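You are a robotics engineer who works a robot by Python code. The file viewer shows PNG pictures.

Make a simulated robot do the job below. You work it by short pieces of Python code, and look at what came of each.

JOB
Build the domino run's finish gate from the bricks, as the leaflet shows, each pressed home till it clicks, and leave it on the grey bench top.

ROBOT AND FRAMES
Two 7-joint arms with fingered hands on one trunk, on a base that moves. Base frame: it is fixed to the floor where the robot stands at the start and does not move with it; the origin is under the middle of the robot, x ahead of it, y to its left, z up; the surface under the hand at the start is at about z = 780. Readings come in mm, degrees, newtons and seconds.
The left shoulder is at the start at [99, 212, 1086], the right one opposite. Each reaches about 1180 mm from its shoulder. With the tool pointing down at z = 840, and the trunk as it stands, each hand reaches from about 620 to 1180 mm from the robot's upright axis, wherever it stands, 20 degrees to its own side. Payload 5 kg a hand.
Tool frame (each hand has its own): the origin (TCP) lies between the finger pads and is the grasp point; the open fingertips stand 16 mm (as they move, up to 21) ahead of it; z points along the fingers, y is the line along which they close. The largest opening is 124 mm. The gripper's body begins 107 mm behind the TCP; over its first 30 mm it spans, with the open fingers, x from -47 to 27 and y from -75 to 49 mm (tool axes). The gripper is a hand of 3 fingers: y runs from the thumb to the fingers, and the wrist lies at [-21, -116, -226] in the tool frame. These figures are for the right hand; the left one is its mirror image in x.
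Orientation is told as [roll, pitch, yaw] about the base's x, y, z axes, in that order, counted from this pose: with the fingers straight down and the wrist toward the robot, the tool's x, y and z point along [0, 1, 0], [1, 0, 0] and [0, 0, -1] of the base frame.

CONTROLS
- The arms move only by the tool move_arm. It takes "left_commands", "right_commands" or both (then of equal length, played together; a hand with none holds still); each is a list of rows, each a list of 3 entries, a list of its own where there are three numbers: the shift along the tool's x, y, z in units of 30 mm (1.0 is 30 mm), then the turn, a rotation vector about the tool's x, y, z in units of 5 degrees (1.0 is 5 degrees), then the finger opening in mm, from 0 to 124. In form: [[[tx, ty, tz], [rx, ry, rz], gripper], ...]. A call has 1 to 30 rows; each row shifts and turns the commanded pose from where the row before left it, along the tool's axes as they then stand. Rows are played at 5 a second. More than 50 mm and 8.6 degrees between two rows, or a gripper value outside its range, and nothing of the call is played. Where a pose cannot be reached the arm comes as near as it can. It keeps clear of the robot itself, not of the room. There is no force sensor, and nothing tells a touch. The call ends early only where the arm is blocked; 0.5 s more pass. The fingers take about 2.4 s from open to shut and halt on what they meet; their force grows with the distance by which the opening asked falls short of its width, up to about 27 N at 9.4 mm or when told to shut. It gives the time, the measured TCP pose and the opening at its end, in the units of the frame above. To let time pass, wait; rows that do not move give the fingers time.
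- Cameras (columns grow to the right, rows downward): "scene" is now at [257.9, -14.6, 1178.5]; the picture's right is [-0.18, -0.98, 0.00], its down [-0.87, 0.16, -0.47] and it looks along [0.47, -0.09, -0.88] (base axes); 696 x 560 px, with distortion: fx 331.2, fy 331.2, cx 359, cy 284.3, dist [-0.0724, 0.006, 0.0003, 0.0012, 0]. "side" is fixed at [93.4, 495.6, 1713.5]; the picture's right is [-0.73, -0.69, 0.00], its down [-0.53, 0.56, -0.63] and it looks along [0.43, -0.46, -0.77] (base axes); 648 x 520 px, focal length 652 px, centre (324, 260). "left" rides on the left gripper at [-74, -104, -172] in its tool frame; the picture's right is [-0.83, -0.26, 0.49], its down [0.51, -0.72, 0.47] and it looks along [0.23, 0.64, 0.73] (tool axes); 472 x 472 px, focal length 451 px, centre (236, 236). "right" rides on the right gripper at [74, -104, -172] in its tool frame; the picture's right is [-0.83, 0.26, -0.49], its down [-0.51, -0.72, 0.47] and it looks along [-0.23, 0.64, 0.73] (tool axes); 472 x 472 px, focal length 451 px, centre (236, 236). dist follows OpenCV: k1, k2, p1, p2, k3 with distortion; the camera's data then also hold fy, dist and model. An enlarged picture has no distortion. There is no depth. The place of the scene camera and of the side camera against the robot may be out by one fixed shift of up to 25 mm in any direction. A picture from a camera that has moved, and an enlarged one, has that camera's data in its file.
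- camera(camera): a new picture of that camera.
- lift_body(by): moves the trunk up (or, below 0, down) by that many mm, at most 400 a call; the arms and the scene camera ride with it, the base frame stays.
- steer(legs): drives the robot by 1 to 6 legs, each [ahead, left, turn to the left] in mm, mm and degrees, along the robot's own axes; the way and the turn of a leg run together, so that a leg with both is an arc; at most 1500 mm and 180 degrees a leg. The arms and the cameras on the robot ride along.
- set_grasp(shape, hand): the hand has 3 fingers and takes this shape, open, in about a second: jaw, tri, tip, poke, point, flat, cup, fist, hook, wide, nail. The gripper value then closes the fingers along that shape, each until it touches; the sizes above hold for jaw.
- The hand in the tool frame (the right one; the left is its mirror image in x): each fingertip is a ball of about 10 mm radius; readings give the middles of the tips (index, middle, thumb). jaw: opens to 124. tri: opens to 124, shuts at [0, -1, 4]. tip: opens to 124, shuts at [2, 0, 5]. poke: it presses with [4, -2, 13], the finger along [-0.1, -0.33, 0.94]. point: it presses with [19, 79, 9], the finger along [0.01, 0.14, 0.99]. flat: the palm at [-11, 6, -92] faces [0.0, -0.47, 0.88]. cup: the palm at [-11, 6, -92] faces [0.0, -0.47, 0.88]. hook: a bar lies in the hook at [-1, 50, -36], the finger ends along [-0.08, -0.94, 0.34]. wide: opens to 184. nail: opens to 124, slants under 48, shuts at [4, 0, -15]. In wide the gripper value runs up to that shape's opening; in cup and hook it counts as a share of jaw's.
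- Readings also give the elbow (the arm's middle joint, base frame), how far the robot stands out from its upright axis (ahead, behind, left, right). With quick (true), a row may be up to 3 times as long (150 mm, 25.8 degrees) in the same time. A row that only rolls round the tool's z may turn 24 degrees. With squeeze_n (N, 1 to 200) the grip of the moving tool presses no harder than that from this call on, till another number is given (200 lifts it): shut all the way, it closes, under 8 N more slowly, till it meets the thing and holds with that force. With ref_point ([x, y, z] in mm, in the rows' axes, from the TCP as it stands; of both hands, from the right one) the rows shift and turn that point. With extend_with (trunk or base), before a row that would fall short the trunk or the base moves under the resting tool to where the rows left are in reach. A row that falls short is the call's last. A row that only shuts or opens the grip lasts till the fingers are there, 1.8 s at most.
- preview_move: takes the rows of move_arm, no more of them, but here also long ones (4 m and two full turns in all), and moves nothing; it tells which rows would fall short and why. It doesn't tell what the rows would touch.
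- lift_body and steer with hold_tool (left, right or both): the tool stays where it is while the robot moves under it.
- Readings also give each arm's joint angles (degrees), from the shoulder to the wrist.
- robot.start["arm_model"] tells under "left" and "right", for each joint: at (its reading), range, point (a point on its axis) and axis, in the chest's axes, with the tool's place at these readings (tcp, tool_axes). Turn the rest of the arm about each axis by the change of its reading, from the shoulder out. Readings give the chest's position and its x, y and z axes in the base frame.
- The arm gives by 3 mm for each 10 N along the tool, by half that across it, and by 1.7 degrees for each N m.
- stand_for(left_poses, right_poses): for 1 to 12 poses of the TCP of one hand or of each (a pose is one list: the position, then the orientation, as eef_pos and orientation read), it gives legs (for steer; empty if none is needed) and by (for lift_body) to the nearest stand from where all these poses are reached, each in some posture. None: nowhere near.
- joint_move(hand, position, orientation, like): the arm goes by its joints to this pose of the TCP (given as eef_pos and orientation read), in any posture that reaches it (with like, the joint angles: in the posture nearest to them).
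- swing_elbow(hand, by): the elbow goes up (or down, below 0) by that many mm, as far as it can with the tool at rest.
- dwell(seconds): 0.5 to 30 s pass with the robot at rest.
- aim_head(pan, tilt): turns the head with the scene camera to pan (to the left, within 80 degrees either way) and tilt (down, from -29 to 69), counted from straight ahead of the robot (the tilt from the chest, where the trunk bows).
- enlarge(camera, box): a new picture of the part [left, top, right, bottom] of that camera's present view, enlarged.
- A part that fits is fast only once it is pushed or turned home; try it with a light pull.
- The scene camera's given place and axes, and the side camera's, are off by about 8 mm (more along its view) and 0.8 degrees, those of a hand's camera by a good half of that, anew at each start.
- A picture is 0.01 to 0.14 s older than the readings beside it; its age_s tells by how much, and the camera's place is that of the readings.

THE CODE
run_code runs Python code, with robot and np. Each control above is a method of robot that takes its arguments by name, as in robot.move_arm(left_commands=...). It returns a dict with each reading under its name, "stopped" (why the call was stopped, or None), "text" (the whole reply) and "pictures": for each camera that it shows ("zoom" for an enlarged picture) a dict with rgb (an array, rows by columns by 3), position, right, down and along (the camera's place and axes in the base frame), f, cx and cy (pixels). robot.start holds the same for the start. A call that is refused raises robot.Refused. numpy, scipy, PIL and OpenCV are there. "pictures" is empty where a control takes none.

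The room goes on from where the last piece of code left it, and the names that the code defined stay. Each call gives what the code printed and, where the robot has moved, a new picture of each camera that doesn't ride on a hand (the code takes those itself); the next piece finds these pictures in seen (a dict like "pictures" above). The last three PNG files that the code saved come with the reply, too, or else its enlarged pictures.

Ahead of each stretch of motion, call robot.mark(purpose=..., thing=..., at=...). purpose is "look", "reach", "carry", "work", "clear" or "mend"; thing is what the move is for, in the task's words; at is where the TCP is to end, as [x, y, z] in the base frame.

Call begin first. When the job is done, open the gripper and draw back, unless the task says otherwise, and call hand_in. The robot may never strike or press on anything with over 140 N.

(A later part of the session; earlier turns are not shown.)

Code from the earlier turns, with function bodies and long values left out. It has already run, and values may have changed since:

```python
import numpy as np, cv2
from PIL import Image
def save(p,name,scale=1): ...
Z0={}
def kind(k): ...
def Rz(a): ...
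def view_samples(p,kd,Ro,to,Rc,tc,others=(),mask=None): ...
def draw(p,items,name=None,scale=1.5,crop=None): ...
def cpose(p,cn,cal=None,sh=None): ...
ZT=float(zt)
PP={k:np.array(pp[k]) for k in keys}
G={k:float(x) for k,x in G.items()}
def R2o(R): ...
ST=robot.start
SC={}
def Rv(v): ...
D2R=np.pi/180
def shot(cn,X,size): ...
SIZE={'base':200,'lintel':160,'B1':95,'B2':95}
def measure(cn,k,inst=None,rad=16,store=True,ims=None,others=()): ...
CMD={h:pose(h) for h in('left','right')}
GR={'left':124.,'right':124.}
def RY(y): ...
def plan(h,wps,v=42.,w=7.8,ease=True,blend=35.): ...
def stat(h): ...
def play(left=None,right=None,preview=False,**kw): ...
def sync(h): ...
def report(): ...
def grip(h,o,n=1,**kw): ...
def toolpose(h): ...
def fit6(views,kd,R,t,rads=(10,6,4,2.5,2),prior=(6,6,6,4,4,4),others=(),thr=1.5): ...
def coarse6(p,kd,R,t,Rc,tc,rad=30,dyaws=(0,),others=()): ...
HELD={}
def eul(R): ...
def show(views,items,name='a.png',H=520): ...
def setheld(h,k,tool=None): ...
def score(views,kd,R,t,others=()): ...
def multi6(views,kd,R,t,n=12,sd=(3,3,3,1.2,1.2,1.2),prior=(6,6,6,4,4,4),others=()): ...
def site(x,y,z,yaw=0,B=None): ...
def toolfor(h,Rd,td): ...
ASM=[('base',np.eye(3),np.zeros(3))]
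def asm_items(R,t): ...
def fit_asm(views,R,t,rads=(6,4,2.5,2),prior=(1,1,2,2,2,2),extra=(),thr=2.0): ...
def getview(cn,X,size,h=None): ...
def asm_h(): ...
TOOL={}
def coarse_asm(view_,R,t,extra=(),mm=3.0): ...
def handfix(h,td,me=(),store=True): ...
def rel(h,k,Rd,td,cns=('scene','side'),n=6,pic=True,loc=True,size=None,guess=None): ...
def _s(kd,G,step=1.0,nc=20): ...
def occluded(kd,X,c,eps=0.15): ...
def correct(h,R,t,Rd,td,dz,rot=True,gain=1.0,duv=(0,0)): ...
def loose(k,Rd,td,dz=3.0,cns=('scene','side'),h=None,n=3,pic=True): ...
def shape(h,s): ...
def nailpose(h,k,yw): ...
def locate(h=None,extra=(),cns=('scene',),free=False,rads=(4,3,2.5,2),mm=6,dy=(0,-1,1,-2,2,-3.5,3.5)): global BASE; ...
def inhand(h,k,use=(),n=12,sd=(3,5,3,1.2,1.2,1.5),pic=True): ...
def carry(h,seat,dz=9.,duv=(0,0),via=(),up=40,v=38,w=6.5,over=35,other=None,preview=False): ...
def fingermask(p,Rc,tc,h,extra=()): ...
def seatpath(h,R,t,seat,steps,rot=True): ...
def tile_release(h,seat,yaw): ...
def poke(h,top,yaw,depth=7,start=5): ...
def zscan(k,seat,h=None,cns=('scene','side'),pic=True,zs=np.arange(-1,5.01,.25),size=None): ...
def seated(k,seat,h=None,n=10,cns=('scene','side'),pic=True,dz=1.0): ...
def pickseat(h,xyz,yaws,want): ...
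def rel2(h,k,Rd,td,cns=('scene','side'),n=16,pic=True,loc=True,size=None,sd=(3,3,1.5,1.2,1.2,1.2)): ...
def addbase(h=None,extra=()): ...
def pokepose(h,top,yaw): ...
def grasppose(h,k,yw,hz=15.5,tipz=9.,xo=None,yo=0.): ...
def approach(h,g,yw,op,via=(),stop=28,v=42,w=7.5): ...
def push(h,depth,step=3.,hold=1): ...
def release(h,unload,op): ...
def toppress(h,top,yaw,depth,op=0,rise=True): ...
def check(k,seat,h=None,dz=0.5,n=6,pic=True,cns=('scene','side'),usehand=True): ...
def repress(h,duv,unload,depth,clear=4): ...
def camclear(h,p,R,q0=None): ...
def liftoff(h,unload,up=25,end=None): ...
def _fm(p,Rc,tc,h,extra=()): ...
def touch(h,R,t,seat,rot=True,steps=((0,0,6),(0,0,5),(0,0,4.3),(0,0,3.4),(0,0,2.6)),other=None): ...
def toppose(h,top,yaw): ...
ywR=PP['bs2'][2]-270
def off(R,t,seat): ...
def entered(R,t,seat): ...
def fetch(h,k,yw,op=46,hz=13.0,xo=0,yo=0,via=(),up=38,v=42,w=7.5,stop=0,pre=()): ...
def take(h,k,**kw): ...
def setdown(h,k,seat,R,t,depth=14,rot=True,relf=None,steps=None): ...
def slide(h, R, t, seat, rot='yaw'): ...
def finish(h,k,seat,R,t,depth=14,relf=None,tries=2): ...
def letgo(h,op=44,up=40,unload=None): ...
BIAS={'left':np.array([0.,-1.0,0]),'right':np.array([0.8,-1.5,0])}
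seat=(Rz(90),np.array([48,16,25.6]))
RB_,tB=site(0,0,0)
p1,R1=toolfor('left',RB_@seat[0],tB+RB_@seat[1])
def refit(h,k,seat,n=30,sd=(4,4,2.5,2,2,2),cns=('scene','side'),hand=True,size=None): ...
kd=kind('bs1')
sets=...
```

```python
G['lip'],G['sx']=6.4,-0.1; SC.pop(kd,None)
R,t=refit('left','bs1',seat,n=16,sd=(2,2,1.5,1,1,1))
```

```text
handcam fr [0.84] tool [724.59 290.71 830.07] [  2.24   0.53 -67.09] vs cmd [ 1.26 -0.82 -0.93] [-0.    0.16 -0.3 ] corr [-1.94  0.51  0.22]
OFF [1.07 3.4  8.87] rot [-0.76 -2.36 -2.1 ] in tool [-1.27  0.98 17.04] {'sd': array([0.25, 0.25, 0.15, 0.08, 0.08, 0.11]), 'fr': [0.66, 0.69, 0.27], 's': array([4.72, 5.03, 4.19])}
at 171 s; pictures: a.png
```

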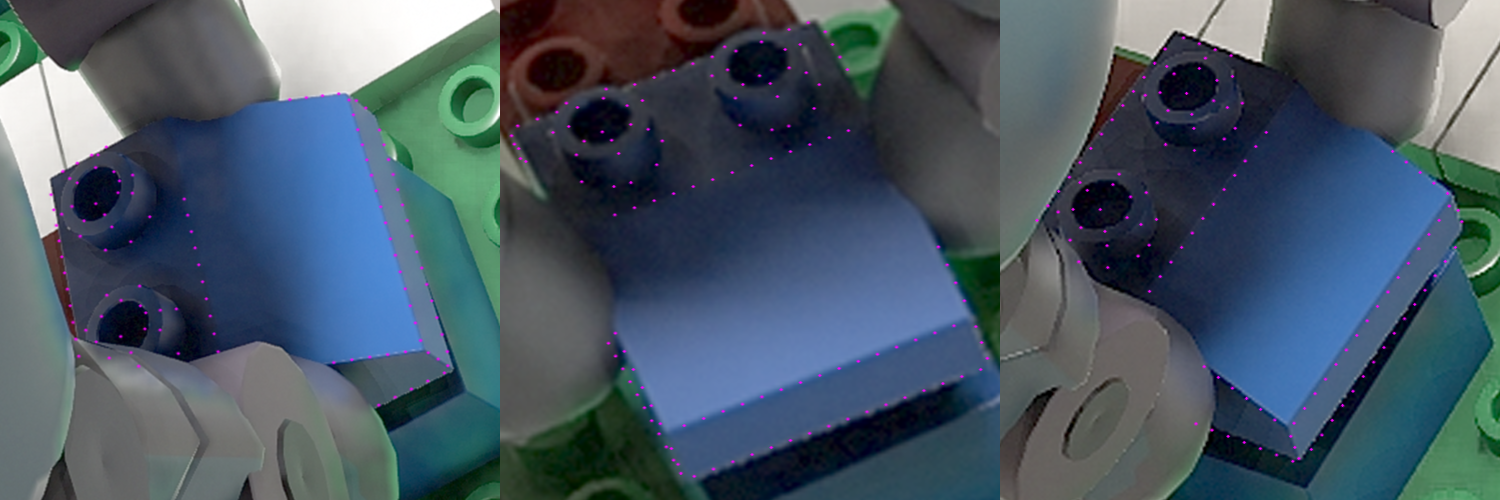

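```python
def alignview(v,me=()):
    RB_,tB=site(0,0,0); p,Rc,tc=v
    Ra,ta,fr=fit_asm([v],RB_,tB,rads=(2.5,2,1.5),prior=(.01,.01,.01,.4,.4,.4),extra=me)
    return (p,Rc,tc+(tB-ta)),tB-ta,fr
RB_,tB=site(0,0,0); items=asm_items(RB_,tB); me=[(kd,R,t)]; V=[]
dR,dt,w=handfix('left',seat[1],me); p,Rc,tc=getview('left',t+[0,0,8],65,'left'); V.append((p,dR@Rc,dR@tc+dt))
for cn in('scene','side'):
    v,d,fr=alignview(getview(cn,t+[0,0,8],65,'left'),me); print(cn,d,fr); V.append(v)
for VV in([V[0]],[V[1]],[V[2]],V):
    R2,t2,info=multi6(VV,kd,R,t,n=12,others=items,sd=(1.5,1.5,1,.5,.5,.5),prior=(4,4,4,1.5,1.5,1.5)); print(off(R2,t2,seat),info['fr'],info['s'])
```

```text
handcam fr [0.83] tool [724.59 290.7  830.04] [  2.24   0.53 -67.09] vs cmd [ 1.27 -0.82 -0.97] [-0.01  0.16 -0.3 ] corr [-1.93  0.51  0.18]
scene [ 0.25  0.28 -0.15] [0.85]
side [-0.14  0.11 -0.12] [0.79]
(array([1.13, 3.4 , 8.88]), array([-1.11, -2.15, -2.1 ])) [0.73] [4.75]
(array([1.07, 3.1 , 8.7 ]), array([-0.92, -2.11, -2.04])) [0.69] [4.99]
(array([0.86, 3.1 , 9.04]), array([-1.15, -2.07, -2.04])) [0.87] [4.95]
(array([1.11, 3.43, 8.95]), array([-0.73, -2.31, -2.16])) [0.65, 0.67, 0.61] [4.66 4.99 4.7 ]
at 171 s; pictures: 712_zoom.png, 713_zoom.png, 714_zoom.png
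```

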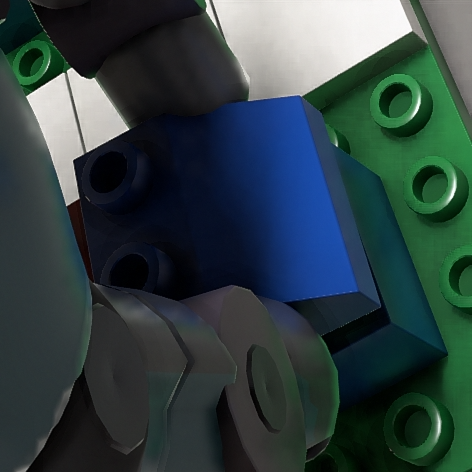

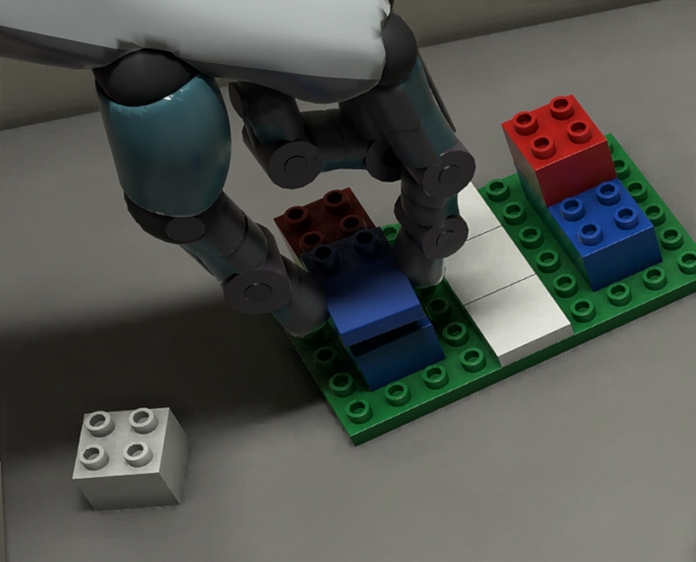

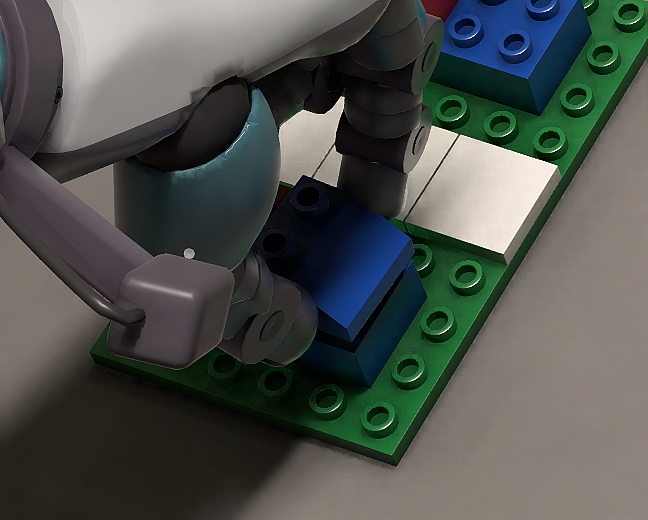

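```python
R=Rv(RB_@np.array([-1,-2.15,-2.08])*D2R)@RB_@seat[0]; t=tB+RB_@(seat[1]+[1.05,3.3,8.9])
touch('left',R,t,seat,steps=[(.4,2,8),(0,.8,6.6),(0,.1,5.4),(0,0,4.4),(0,0,3.4),(0,0,2.6)])
R,t=rel('left','bs1',*seat,n=8)
```

```text
left t=172.2 pos [727.4 290.4 825.6] ori [1.0, -1.2, -65.1] err [ 0.66 -2.16  0.95] [ 0.27  0.5  -0.41] w 25.6 tips [[-2.0, 22.6, 5.1], [13.9, -2.8, -71.5], [-0.2, -23.2, 2.3]]
base [761.38 252.2  113.11] moved [-0.08  0.01 -0.  ] fr [0.86]
handcam fr [0.83] tool [726.93 291.56 825.16] [  1.12  -1.13 -65.09] vs cmd [ 0.19 -1.    0.51] [ 0.38  0.42 -0.39] corr [ 0.47  0.44 -0.34]
OFF (u,v,z) [0.31 1.1  4.  ] rot [ 0.29 -0.67 -0.04] in tool [-1.24  1.04 17.05] fr [0.68, 0.73, 0.89] sd [0.08 0.08 0.11]
at 172 s; pictures: scene, side, a.png
```

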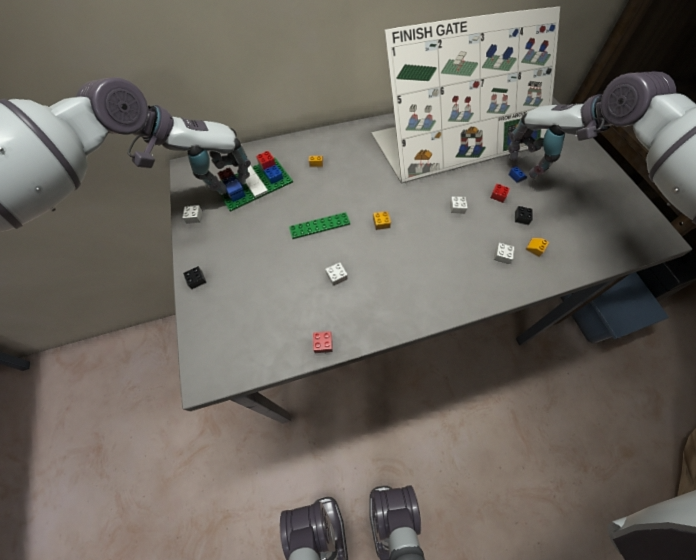

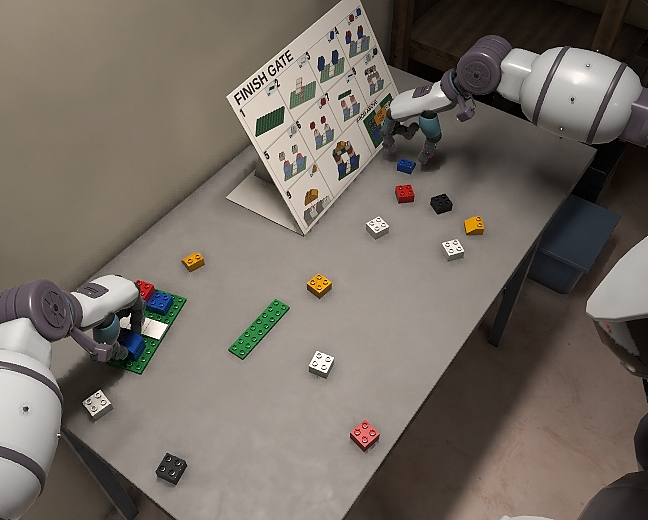

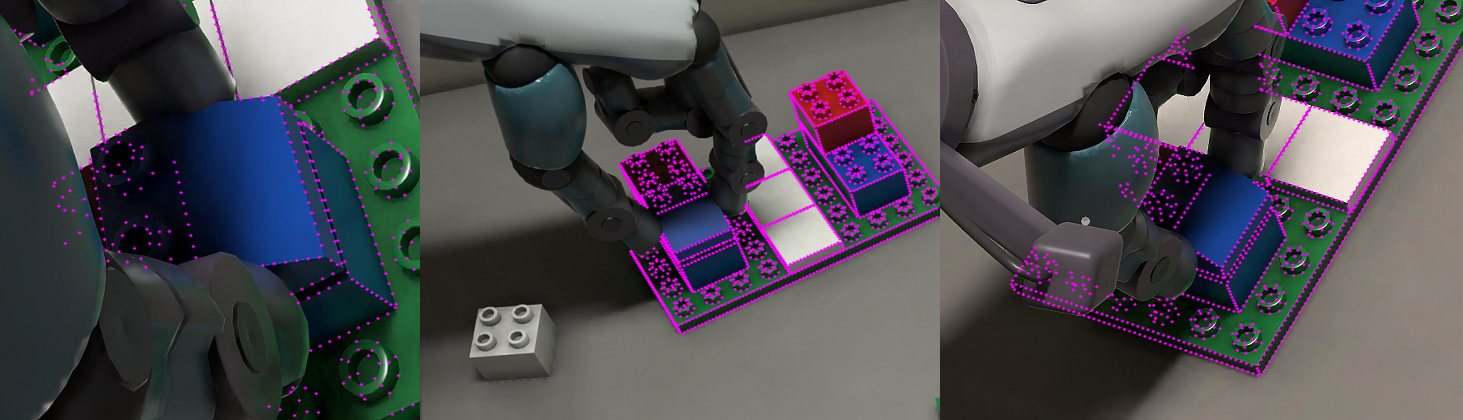

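```python
R,t=finish('left','bs1',seat,R,t,tries=1)
```

```text
left t=173.1 pos [726.9 290.7 825.3] ori [1.0, -1.2, -65.1] err [-0.98 -2.01  0.95] [ 0.27  0.5  -0.45] w 25.6 tips [[-2.0, 22.6, 5.1], [13.9, -2.8, -71.5], [-0.4, -23.2, 2.6]]
base [761.21 252.02 113.26] moved [-0.17 -0.18  0.16] fr [0.86]
handcam fr [0.82] tool [727.93 291.41 824.4 ] [  1.17  -1.19 -65.08] vs cmd [ 0.06 -1.3   0.05] [ 0.35  0.36 -0.43] corr [-0.52  0.89  0.13]
OFF (u,v,z) [-0.04  0.05  3.51] rot [ 0.31 -0.4   0.02] in tool [-1.42  1.   16.78] fr [0.66, 0.78, 0.88] sd [0.08 0.08 0.1 ]
left t=174.2 pos [727.  290.7 822.5] ori [1.4, -1.5, -64.6] err [-0.88 -2.01 12.15] [0.17 0.01 0.06] w 25.7 tips [[-1.9, 21.3, 4.8], [13.9, -2.8, -71.5], [0.1, -23.2, 3.3]]
base [761.18 252.   113.29] moved [-0.03 -0.02  0.02] fr [0.85]
handcam fr [0.8] tool [727.87 291.29 820.24] [  1.42  -1.41 -64.53] vs cmd [-0.01 -1.42  9.89] [0.25 0.04 0.14] corr [-0.66 -0.28  0.2 ]
OFF (u,v,z) [-0.19 -0.13 -0.1 ] rot [ 0.64 -0.22  0.07] in tool [-1.26  1.02 16.23] fr [0.68, 0.78, 0.7] sd [0.09 0.08 0.1 ]
at 174 s; pictures: scene, side, a.png
```

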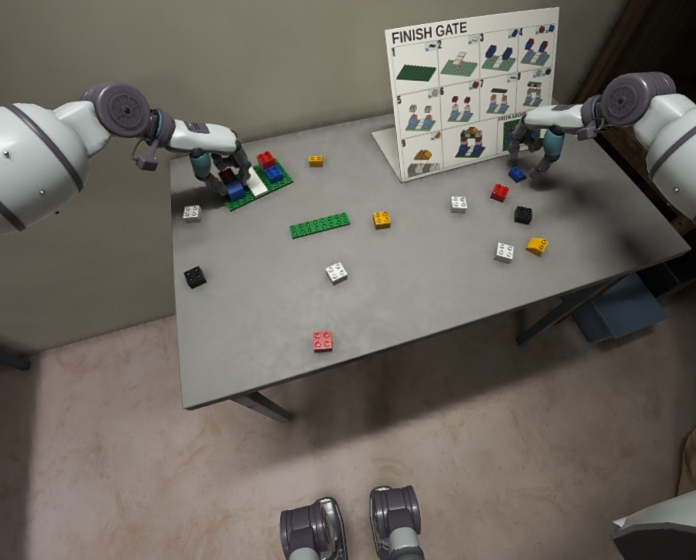

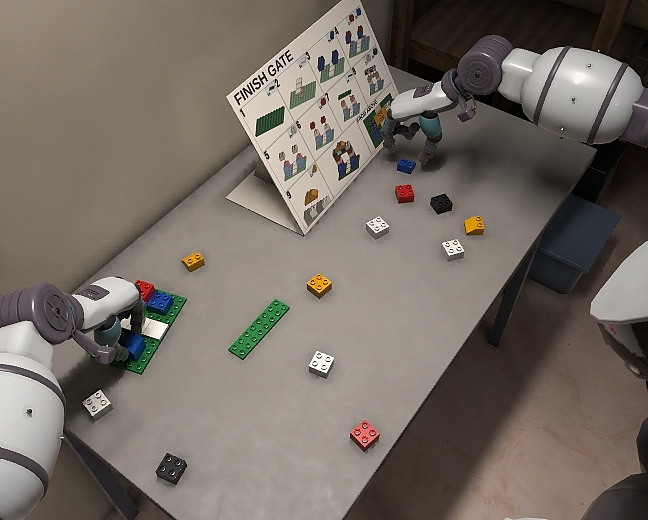

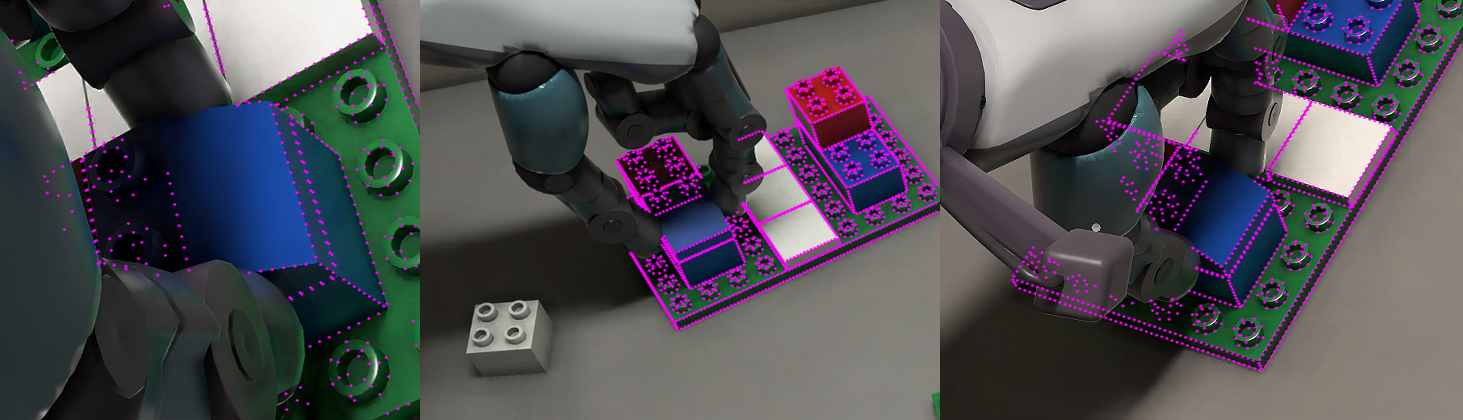

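```python
def grip(h,o,n=1,**kw):
    r=play(**{h:[(CMD[h][0],CMD[h][1],o)]*n},**kw)
    if o==0 and 'squeeze_n' not in kw and 31<r[h+'_width']<45: r=play(**{h:[(CMD[h][0],CMD[h][1],o)]*2})
    return r
letgo('left',up=0)
psl,gL=fetch('left','w1',PP['w1'][2]-180,up=42,v=26,hz=12.8)
gR=grasppose('right','bs2',ywR,hz=12.6,tipz=4.5,xo=0)-BIAS['right']*.7
psr=[(CMD['right'][0],CMD['right'][1],46)]*(len(psl)-6)+[(gR+[0,0,d],RY(ywR),46) for d in(22,16,9,4,1,0)]
robot.mark(purpose='reach',thing='white 2x2 brick and blue slope',at=gL.round(1).tolist())
play(left=psl,right=psr)
ASM.append(('bs1',*seat)); e,er=check('bs1',seat,dz=0,n=3,pic=False)
measure('left','w1',rad=40,store=True); measure('right','bs2',rad=40,store=True)
print(toolpose('left')[0]-CMD['left'][0],toolpose('right')[0]-CMD['right'][0]); save(shot('side',site(0,0,20)[1],130),'a.png')
```

```text
left t=176.0 pos [729.8 290.1 820. ] ori [1.2, -1.4, -64.6] err [ 1.92 -2.61  0.06] [0.17 0.24 0.06] w 43.6 tips [[-1.6, 31.3, 5.7], [13.0, -5.1, -57.7], [0.0, -33.8, 4.3]]
left t=179.2 pos [685.9 385.9 797.2] ori [-0.2, 0.1, -94.4] err [-0.43 -1.68  1.69] [0.12 0.19 0.03] w 45.1 tips [[-0.8, 33.7, 5.2], [12.5, -5.6, -57.5], [-0.1, -34.5, 4.0]]
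right t=179.2 pos [ 678.  -373.6  796.2] ori [0.0, 0.0, 18.9] err [ 0.06 -1.09  0.59] [0.   0.   0.11] w 44.1 tips [[-0.2, 33.8, 5.8], [-13.1, -4.3, -56.8], [0.2, -33.8, 4.5]]
base [763.01 251.34 113.91] moved [ 1.83 -0.66  0.62] fr [0.87]
SEAT bs1 off [-0.13  0.42  0.44] rot [ 0.96  0.34 -0.34] fr [0.84, 0.84]
left w1 score 4.6 d [-0.38  1.6   0.2 ] dz -1.0 e 0.41 fr 0.76
right bs2 score 5.8 d [-0.23  0.81 -0.06] dz -0.2 e 0.34 fr 0.81
[ 0.34 -0.67 -0.39] [ 0.02 -1.28  1.25]
at 179 s; pictures: scene, side, a.png
```

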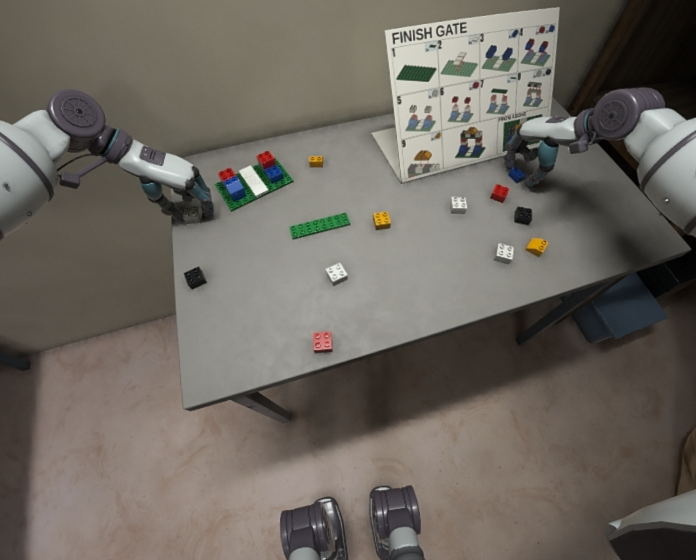

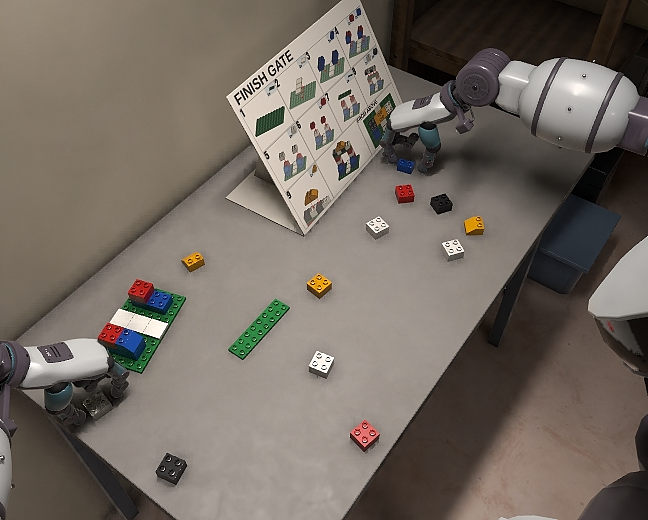

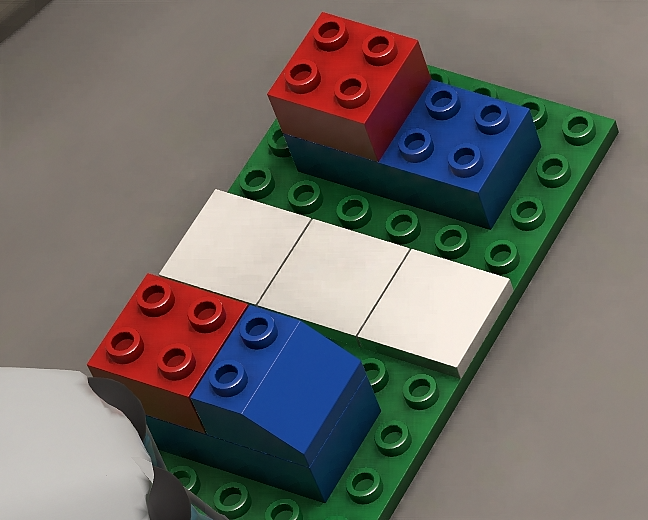

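```python
setheld('left','w1',(CMD['left'][0]+BIAS['left'],CMD['left'][1])); setheld('right','bs2',(CMD['right'][0]+BIAS['right'],CMD['right'][1]))
play(left=[(*CMD['left'],0)],right=[(*CMD['right'],0)])
print(ST['left_width'],ST['right_width'])
if max(ST['left_width'],ST['right_width'])>31: play(left=[(*CMD['left'],0)]*2,right=[(*CMD['right'],0)]*2)
inhand('left','w1',n=6,sd=(1,1,1.5,1,1,1),pic=False); inhand('right','bs2',n=8,sd=(1,1,1.5,1,1,1))
THING='blue slope'; seat=(Rz(90),np.array([-48,16,25.6]))
psl=plan('left',[(CMD['left'][0]+[0,5,45],None,None),([655,455,885],-82,None)],v=20)
via=[([620,-320,872],8,None),([600,-70,878],-25,None),([700,130,882],-55,None)]
print(carry('right',seat,dz=8,duv=(0,3),via=via,up=45,over=28,v=44,other=psl,preview=True))
```

```text
left t=180.8 pos [685.8 385.9 797.2] ori [-0.2, 0.1, -94.4] err [-0.53 -1.68  1.69] [0.12 0.19 0.03] w 23.2 tips [[-2.6, 21.3, 5.8], [12.2, -4.7, -64.6], [0.4, -24.1, 2.6]]
right t=180.8 pos [ 677.9 -373.6  796. ] ori [0.0, 0.0, 18.9] err [-0.04 -1.09  0.39] [0.   0.   0.11] w 26.5 tips [[2.8, 22.0, 5.6], [-12.1, -4.3, -64.9], [0.4, -24.4, 2.4]]
23.2 26.5
held w1 [686.96 387.48 777.65] [-0.37 -0.89 82.89] in tool [ 0.4  -0.43 17.48] {'sd': array([0.24, 0.2 , 0.13, 0.13, 0.22, 0.29]), 'fr': [0.63], 's': array([3.62])}
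held bs2 [ 676.78 -372.63  780.08] [ -0.26   0.1  -68.84] in tool [ 1.56 -0.55 16.65] {'sd': array([0.18, 0.23, 0.16, 0.38, 0.07, 0.47]), 'fr': [0.73], 's': array([4.81])}
to [763.86 198.75 828.77] [ -0.15  -0.24 -68.26] 22 rows
every row is in reach
left fingertips at the last pose, as now bent (base frame): [[657.0, 432.0, 881.0], [667.0, 460.0, 950.0], [654.0, 477.0, 883.0]]
right fingertips at the last pose, as now bent (base frame): [[775.0, 179.0, 825.0], [751.0, 198.0, 894.0], [755.0, 220.0, 826.0]]
at 181 s; pictures: scene, side, a.png
```

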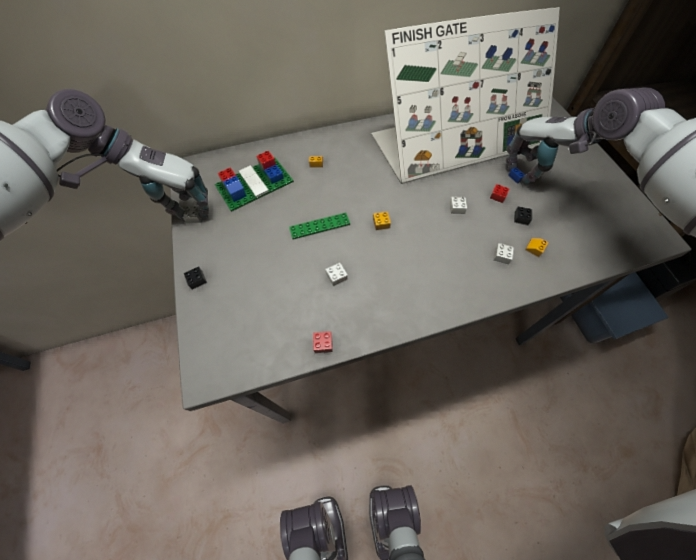

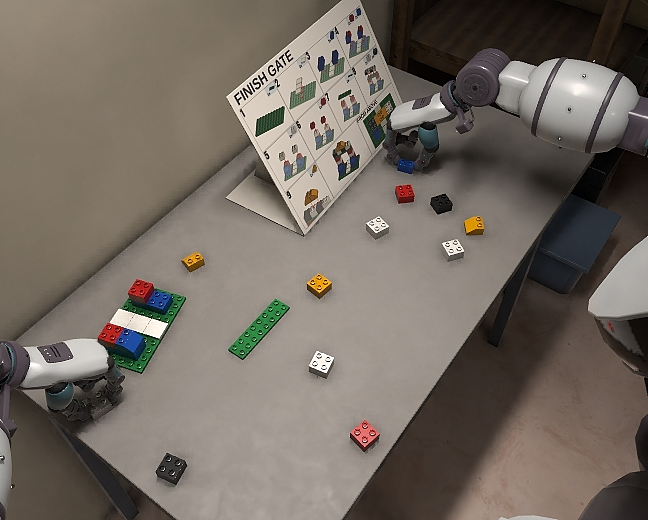

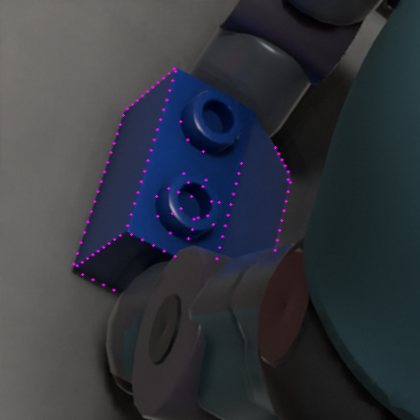

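```python
carry('right',seat,dz=8,duv=(0,3),via=via,up=45,over=28,v=44,other=psl)
print(ST['right_joint angles'],ST['right_elbow'])
R,t=rel('right','bs2',*seat,n=12)
```

```text
to [763.86 198.75 828.77] [ -0.15  -0.24 -68.26] 22 rows
left t=185.9 pos [656.9 452.6 886.3] ori [0.0, 0.1, -82.1] err [ 1.9 -2.4  1.3] [ 0.1   0.01 -0.1 ] w 22.8 tips [[-2.6, 21.3, 5.8], [12.8, -2.6, -70.3], [-0.8, -24.3, 3.6]]
right t=185.9 pos [763.6 198.2 828.8] ori [-0.2, -0.1, -68.2] err [-0.26 -0.55  0.03] [0.11 0.1  0.06] w 25.9 tips [[3.9, 20.7, 5.0], [-11.7, -3.1, -71.0], [1.2, -22.8, 3.0]]
[106.2, 5.8, -94.1, 67.7, 53.2, -105.4, 129.6] [473.1, -73.0, 1130.8]
base [762.86 251.46 113.94] moved [-0.14  0.12  0.03] fr [0.7]
handcam fr [0.8] tool [763.85 197.77 828.57] [ -0.17  -0.02 -68.21] vs cmd [-0.   -0.98 -0.19] [0.2  0.09 0.05] corr [-1.19 -1.27  0.09]
OFF (u,v,z) [-1.05  2.42  7.03] rot [-0.7  -0.94 -0.86] in tool [ 2.49 -0.53 17.42] fr [0.59, 0.76, 0.78] sd [0.06 0.07 0.05]
at 186 s; pictures: scene, side, a.png
```

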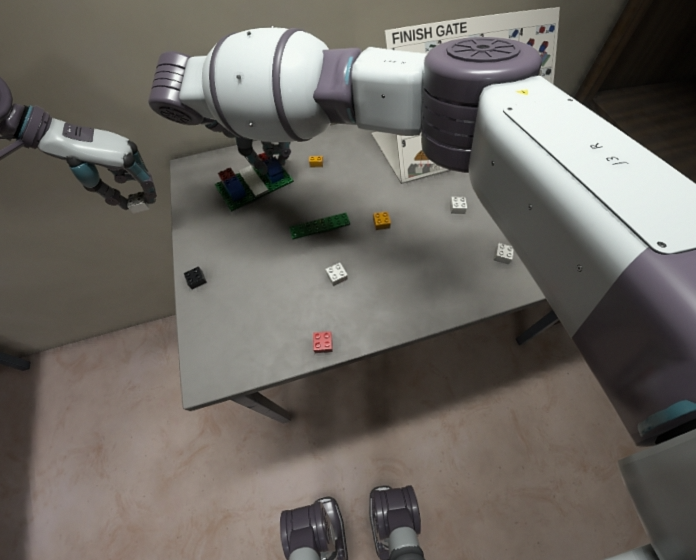

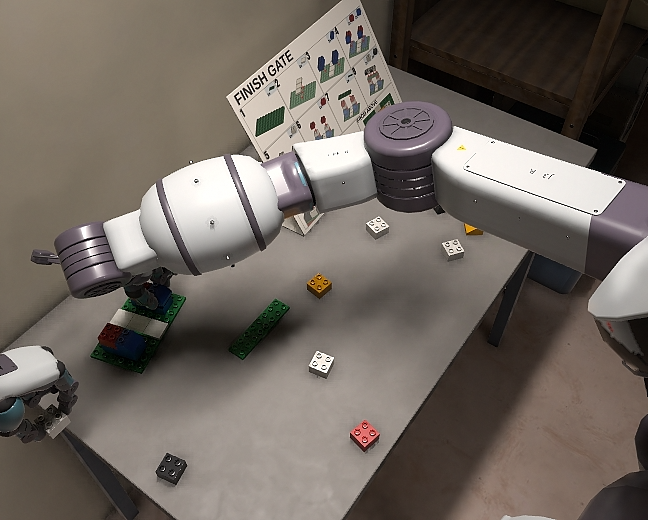

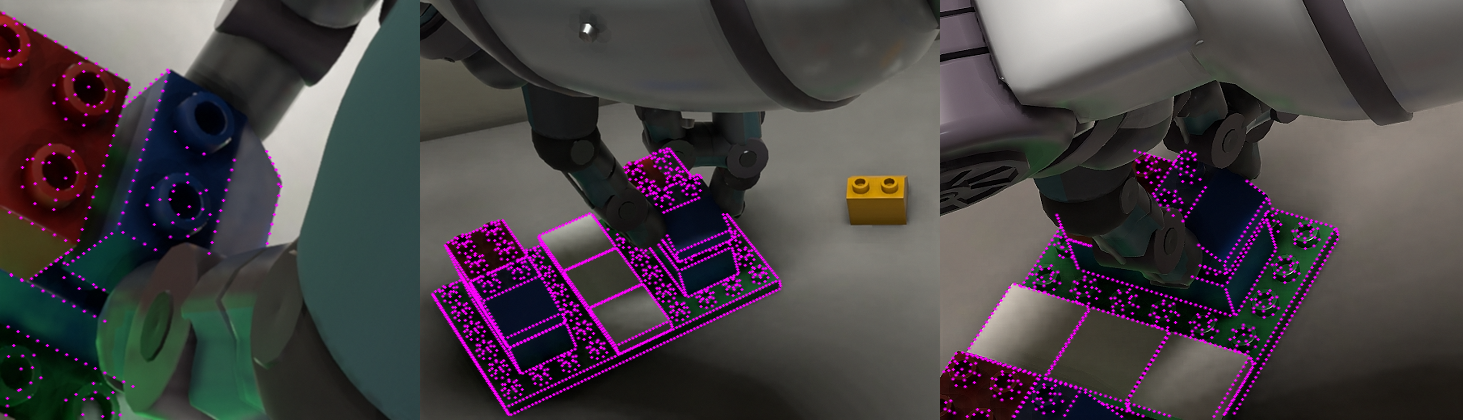

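```python
touch('right',R,t,seat,steps=[(-.3,1,6.6),(0,0,5.8),(0,-.15,5),(0,-.15,4.3),(0,-.15,3.4),(0,-.15,2.6)])
R,t=rel('right','bs2',*seat,n=8)
R,t=finish('right','bs2',seat,R,t,tries=1)
```

```text
right t=187.2 pos [765.2 200.7 826.3] ori [-0.9, -1.0, -67.5] err [-0.68 -0.37  1.93] [ 0.16  0.14 -0.11] w 25.9 tips [[3.9, 20.7, 5.0], [-11.7, -3.1, -71.0], [1.2, -22.8, 3.0]]
base [762.98 251.59 114.  ] moved [0.12 0.13 0.07] fr [0.69]
handcam fr [0.77] tool [765.87 200.34 825.39] [ -0.87  -1.06 -67.47] vs cmd [-0.   -0.73  1.02] [ 0.12  0.09 -0.08] corr [-0.6  -0.96  0.39]
OFF (u,v,z) [ 0.07 -0.08  3.79] rot [0.53 0.17 0.16] in tool [ 2.54 -0.45 17.45] fr [0.63, 0.77, 0.75] sd [0.06 0.06 0.05]
right t=188.6 pos [766.9 201.5 820.9] ori [-0.4, -1.0, -67.5] err [ 1.02  0.43 10.53] [ 0.35 -0.32 -0.1 ] w 26.8 tips [[1.6, 22.2, 4.6], [-11.7, -3.1, -71.0], [0.4, -22.2, 2.9]]
base [762.87 251.67 113.99] moved [-0.11  0.08 -0.02] fr [0.67]
handcam fr [0.75] tool [766.77 200.9  820.72] [ -0.59  -1.03 -67.49] vs cmd [ 0.89 -0.17 10.35] [ 0.25 -0.15 -0.1 ] corr [ 0.1  -0.21 -0.5 ]
OFF (u,v,z) [ 0.01 -0.06  0.14] rot [ 0.41 -0.37  0.47] in tool [ 1.29 -0.31 16.45] fr [0.65, 0.77, 0.6] sd [0.06 0.07 0.05]
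at 189 s; pictures: scene, side, a.png
```

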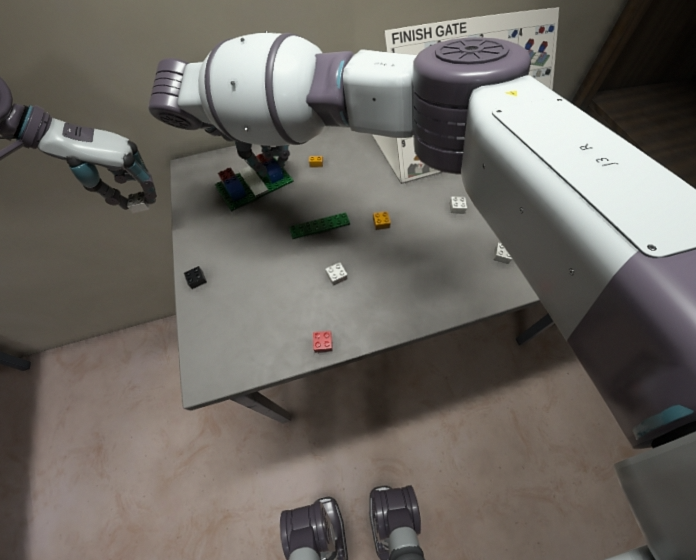

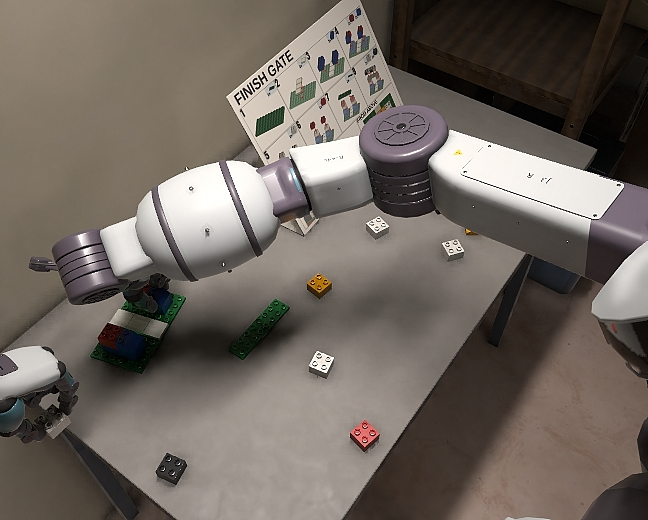

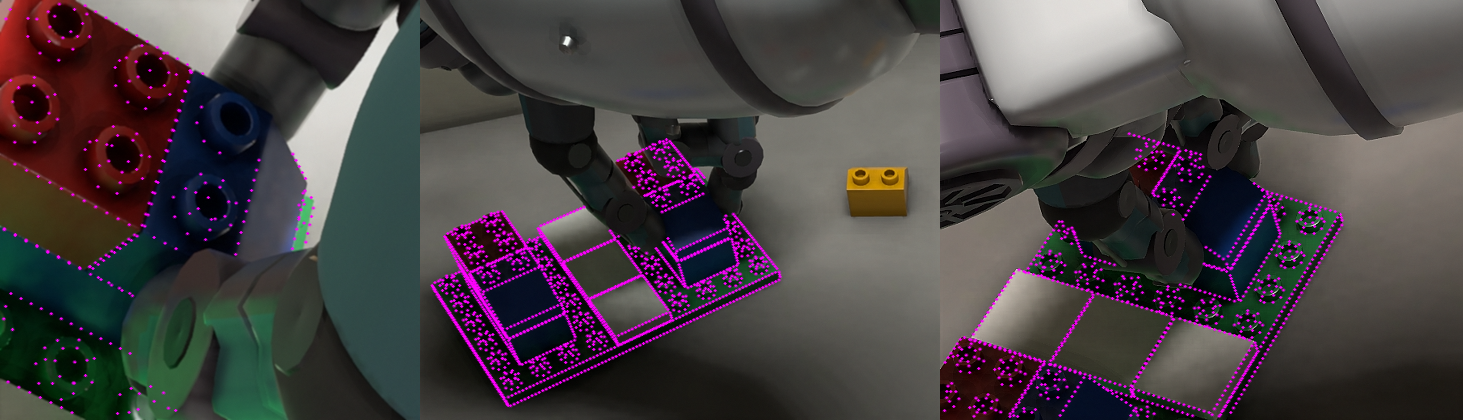

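```python
letgo('right',up=0); ASM.append(('bs2',*seat)); seat_bs2=seat
psr,gR=fetch('right','r4',PP['r4'][2],up=48,hz=12.8,via=[([690,110,885],-45,46),([600,-100,880],5,46)])
THING='white 2x2 brick'; seat=pickseat('left',(48,-16,44.8),(0,90,180,270),-67)
def carry_ps(h,seat,dz=7.5,duv=(0,0),via=(),up=40,v=38,w=6.5,over=25):
    RB_,tB=site(0,0,0); p1,R1=toolfor(h,RB_@seat[0],tB+RB_@(seat[1]+[duv[0],duv[1],dz])); p1=p1-BIAS[h]*0.7; p0=CMD[h][0]
    wps=([(p0+[0,0,up],None,None)] if up else [])+list(via)+[(p1+[0,0,over+12],R1,None),(p1+[0,0,14],R1,None)]
    robot.mark(purpose='carry',thing=THING,at=(p1-[0,0,dz]).round(1).tolist())
    return plan(h,wps,v=v,w=w,blend=25)+[(p1+[0,0,d],R1,GR[h]) for d in(8,3.5,1,0)]
def late(h,ps,n): return [(*CMD[h],GR[h])]*max(0,n-len(ps))+ps
psl=carry_ps('left',seat,up=0,v=26); print(len(psr),len(psl))
play(left=late('left',psl,len(psr)),right=psr)
R,t=rel('left','w1',*seat,n=8)
e,er=check('bs2',seat_bs2,dz=0,n=3,pic=False)
```

```text
right t=190.5 pos [765.9 201.1 821.2] ori [-0.8, -1.1, -67.6] err [0.02 0.03 0.78] [ 0.1   0.01 -0.21] w 45.4 tips [[0.2, 31.6, 6.4], [-11.9, -4.3, -58.6], [-0.9, -33.8, 2.7]]
25 14
left t=195.8 pos [758.1 300.  849.1] ori [-0.4, -0.2, -63.4] err [ 0.21 -2.43  0.8 ] [ 0.48  0.02 -0.05] w 22.6 tips [[-2.6, 21.3, 5.8], [12.8, -2.6, -70.3], [-0.8, -24.2, 2.6]]
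right t=195.8 pos [ 626.9 -301.4  796.5] ori [-0.2, -0.1, 51.9] err [ 0.59 -0.09  0.99] [-0.04 -0.22  0.07] w 46.2 tips [[1.6, 33.3, 5.3], [-11.7, -3.6, -57.1], [0.6, -34.0, 3.0]]
base [761.78 251.68 114.03] moved [-1.08  0.01  0.05] fr [0.8]
handcam fr [0.79] tool [758.99 301.2  847.79] [ -0.53  -0.37 -63.42] vs cmd [ 1.1  -1.22 -0.52] [ 0.28  0.06 -0.07] corr [ 0.54 -0.34  0.17]
OFF (u,v,z) [-1.37 -0.44  6.57] rot [ 0.81 -0.14  2.12] in tool [-1.   -0.42 17.9 ] fr [0.79, 0.83, 0.52] sd [0.06 0.06 0.08]
base [761.78 251.68 114.03] moved [ 0.    0.01 -0.  ] fr [0.78]
SEAT bs2 off [-0.21  0.27  0.17] rot [ 1.07 -0.13 -0.28] fr [0.93, 0.84]
at 196 s; pictures: scene, side, a.png
```

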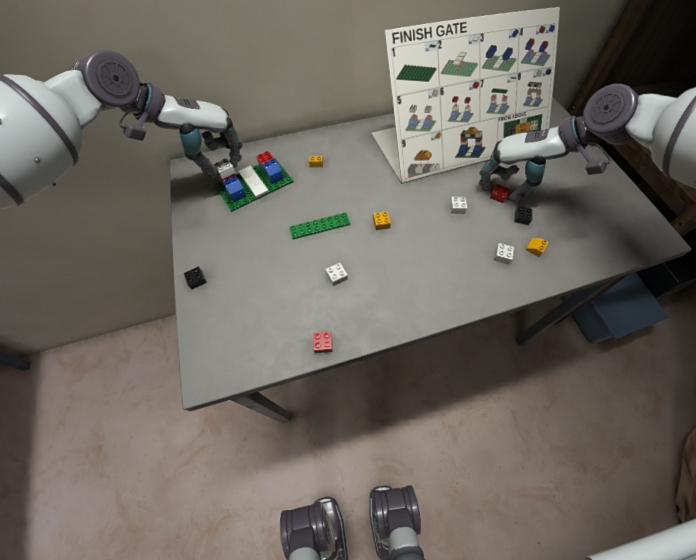

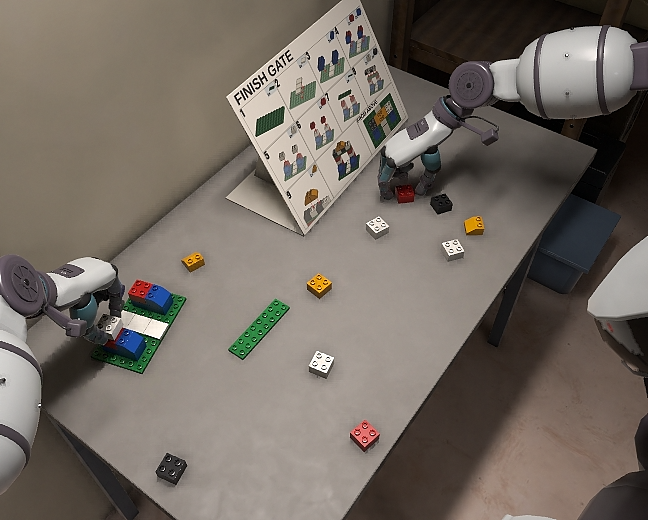

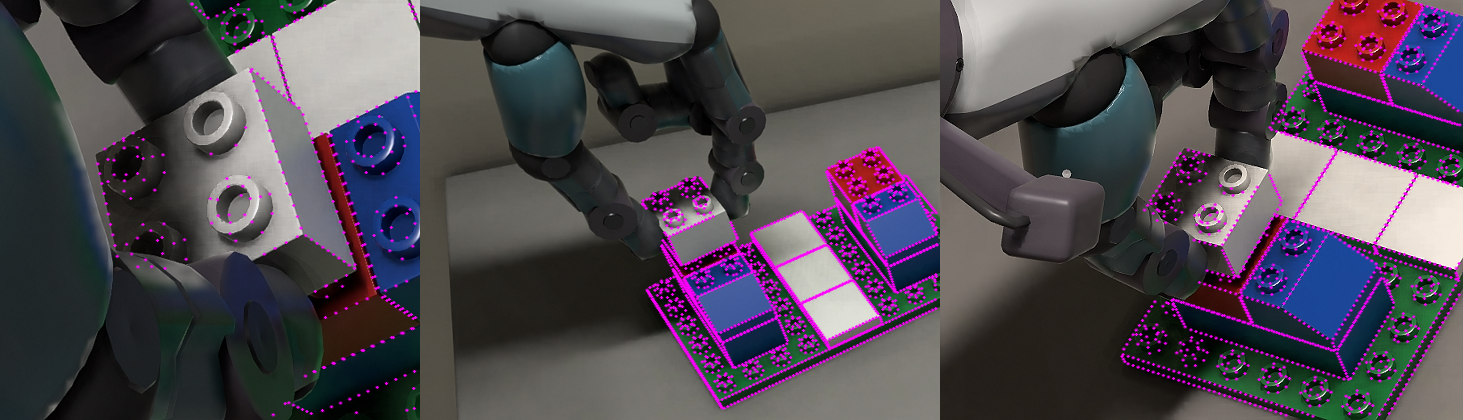

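```python
def place(h,k,seat,R,t,depth=14,bias=(0,0),tries=2):
    e,er=off(R,t,seat); z0=min(e[2],7)
    touch(h,R,t,seat,steps=[(*bias,z) for z in(max(z0-.7,5.4),5.2,4.4,3.4,2.6)])
    R,t=rel(h,k,*seat,n=6,pic=False)
    return finish(h,k,seat,R,t,depth=depth,tries=tries)
R,t=place('left','w1',seat,R,t)
```

```text
left t=197.0 pos [757.3 301.7 846.4] ori [-0.1, -0.7, -65.5] err [ 0.61 -1.7   2.06] [-0.03  0.32 -0.02] w 22.6 tips [[-2.6, 21.3, 5.8], [12.8, -2.6, -70.3], [-0.8, -24.2, 2.6]]
base [761.67 251.66 114.03] moved [-0.11 -0.02  0.  ] fr [0.8]
handcam fr [0.78] tool [757.93 302.56 844.98] [ -0.14  -0.67 -65.47] vs cmd [ 1.25 -0.85  0.64] [-0.02  0.37  0.01] corr [0.24 0.56 0.33]
OFF (u,v,z) [ 0.38 -0.26  3.92] rot [ 0.53 -0.13  0.28] in tool [-1.01 -0.59 17.75] fr [0.8, 0.81, 0.34] sd [0.07 0.07 0.08]
left t=198.2 pos [755.8 301.5 845.3] ori [-0.1, -0.7, -65.9] err [-0.8  -1.45  1.26] [-0.03  0.32 -0.14] w 22.6 tips [[-2.6, 21.3, 5.8], [12.8, -2.6, -70.3], [-0.8, -24.2, 2.6]]
base [761.44 250.94 114.13] moved [-0.23 -0.72  0.1 ] fr [0.81]
handcam fr [0.79] tool [757.74 301.38 844.2 ] [ -0.07  -0.65 -65.93] vs cmd [ 1.13 -1.57  0.16] [ 0.03  0.32 -0.17] corr [ 0.06 -0.25  1.13]
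OFF (u,v,z) [-0.15 -0.17  3.14] rot [ 0.18 -0.04 -0.01] in tool [-1.04 -0.51 17.74] fr [0.76, 0.81, 0.87] sd [0.07 0.07 0.08]
left t=199.4 pos [756.5 301.1 840.6] ori [0.1, -1.0, -65.9] err [-0.1  -1.85 10.56] [-0.22  0.02 -0.14] w 23.3 tips [[-2.6, 21.3, 5.8], [12.8, -2.6, -70.3], [-0.8, -24.2, 2.6]]
base [761.66 250.75 114.13] moved [ 0.21 -0.19 -0.01] fr [0.81]
handcam fr [0.77] tool [757.84 300.96 839.78] [  0.14  -0.84 -65.88] vs cmd [ 1.23 -1.99  9.73] [-0.06  0.05 -0.11] corr [-0.04  0.41  0.84]
OFF (u,v,z) [-0.02 -0.05 -0.13] rot [-0.02 -0.05 -0.08] in tool [-1.03 -0.84 16.58] fr [0.8, 0.82, 0.9] sd [0.07 0.06 0.08]
at 199 s; pictures: scene, side, a.png
```

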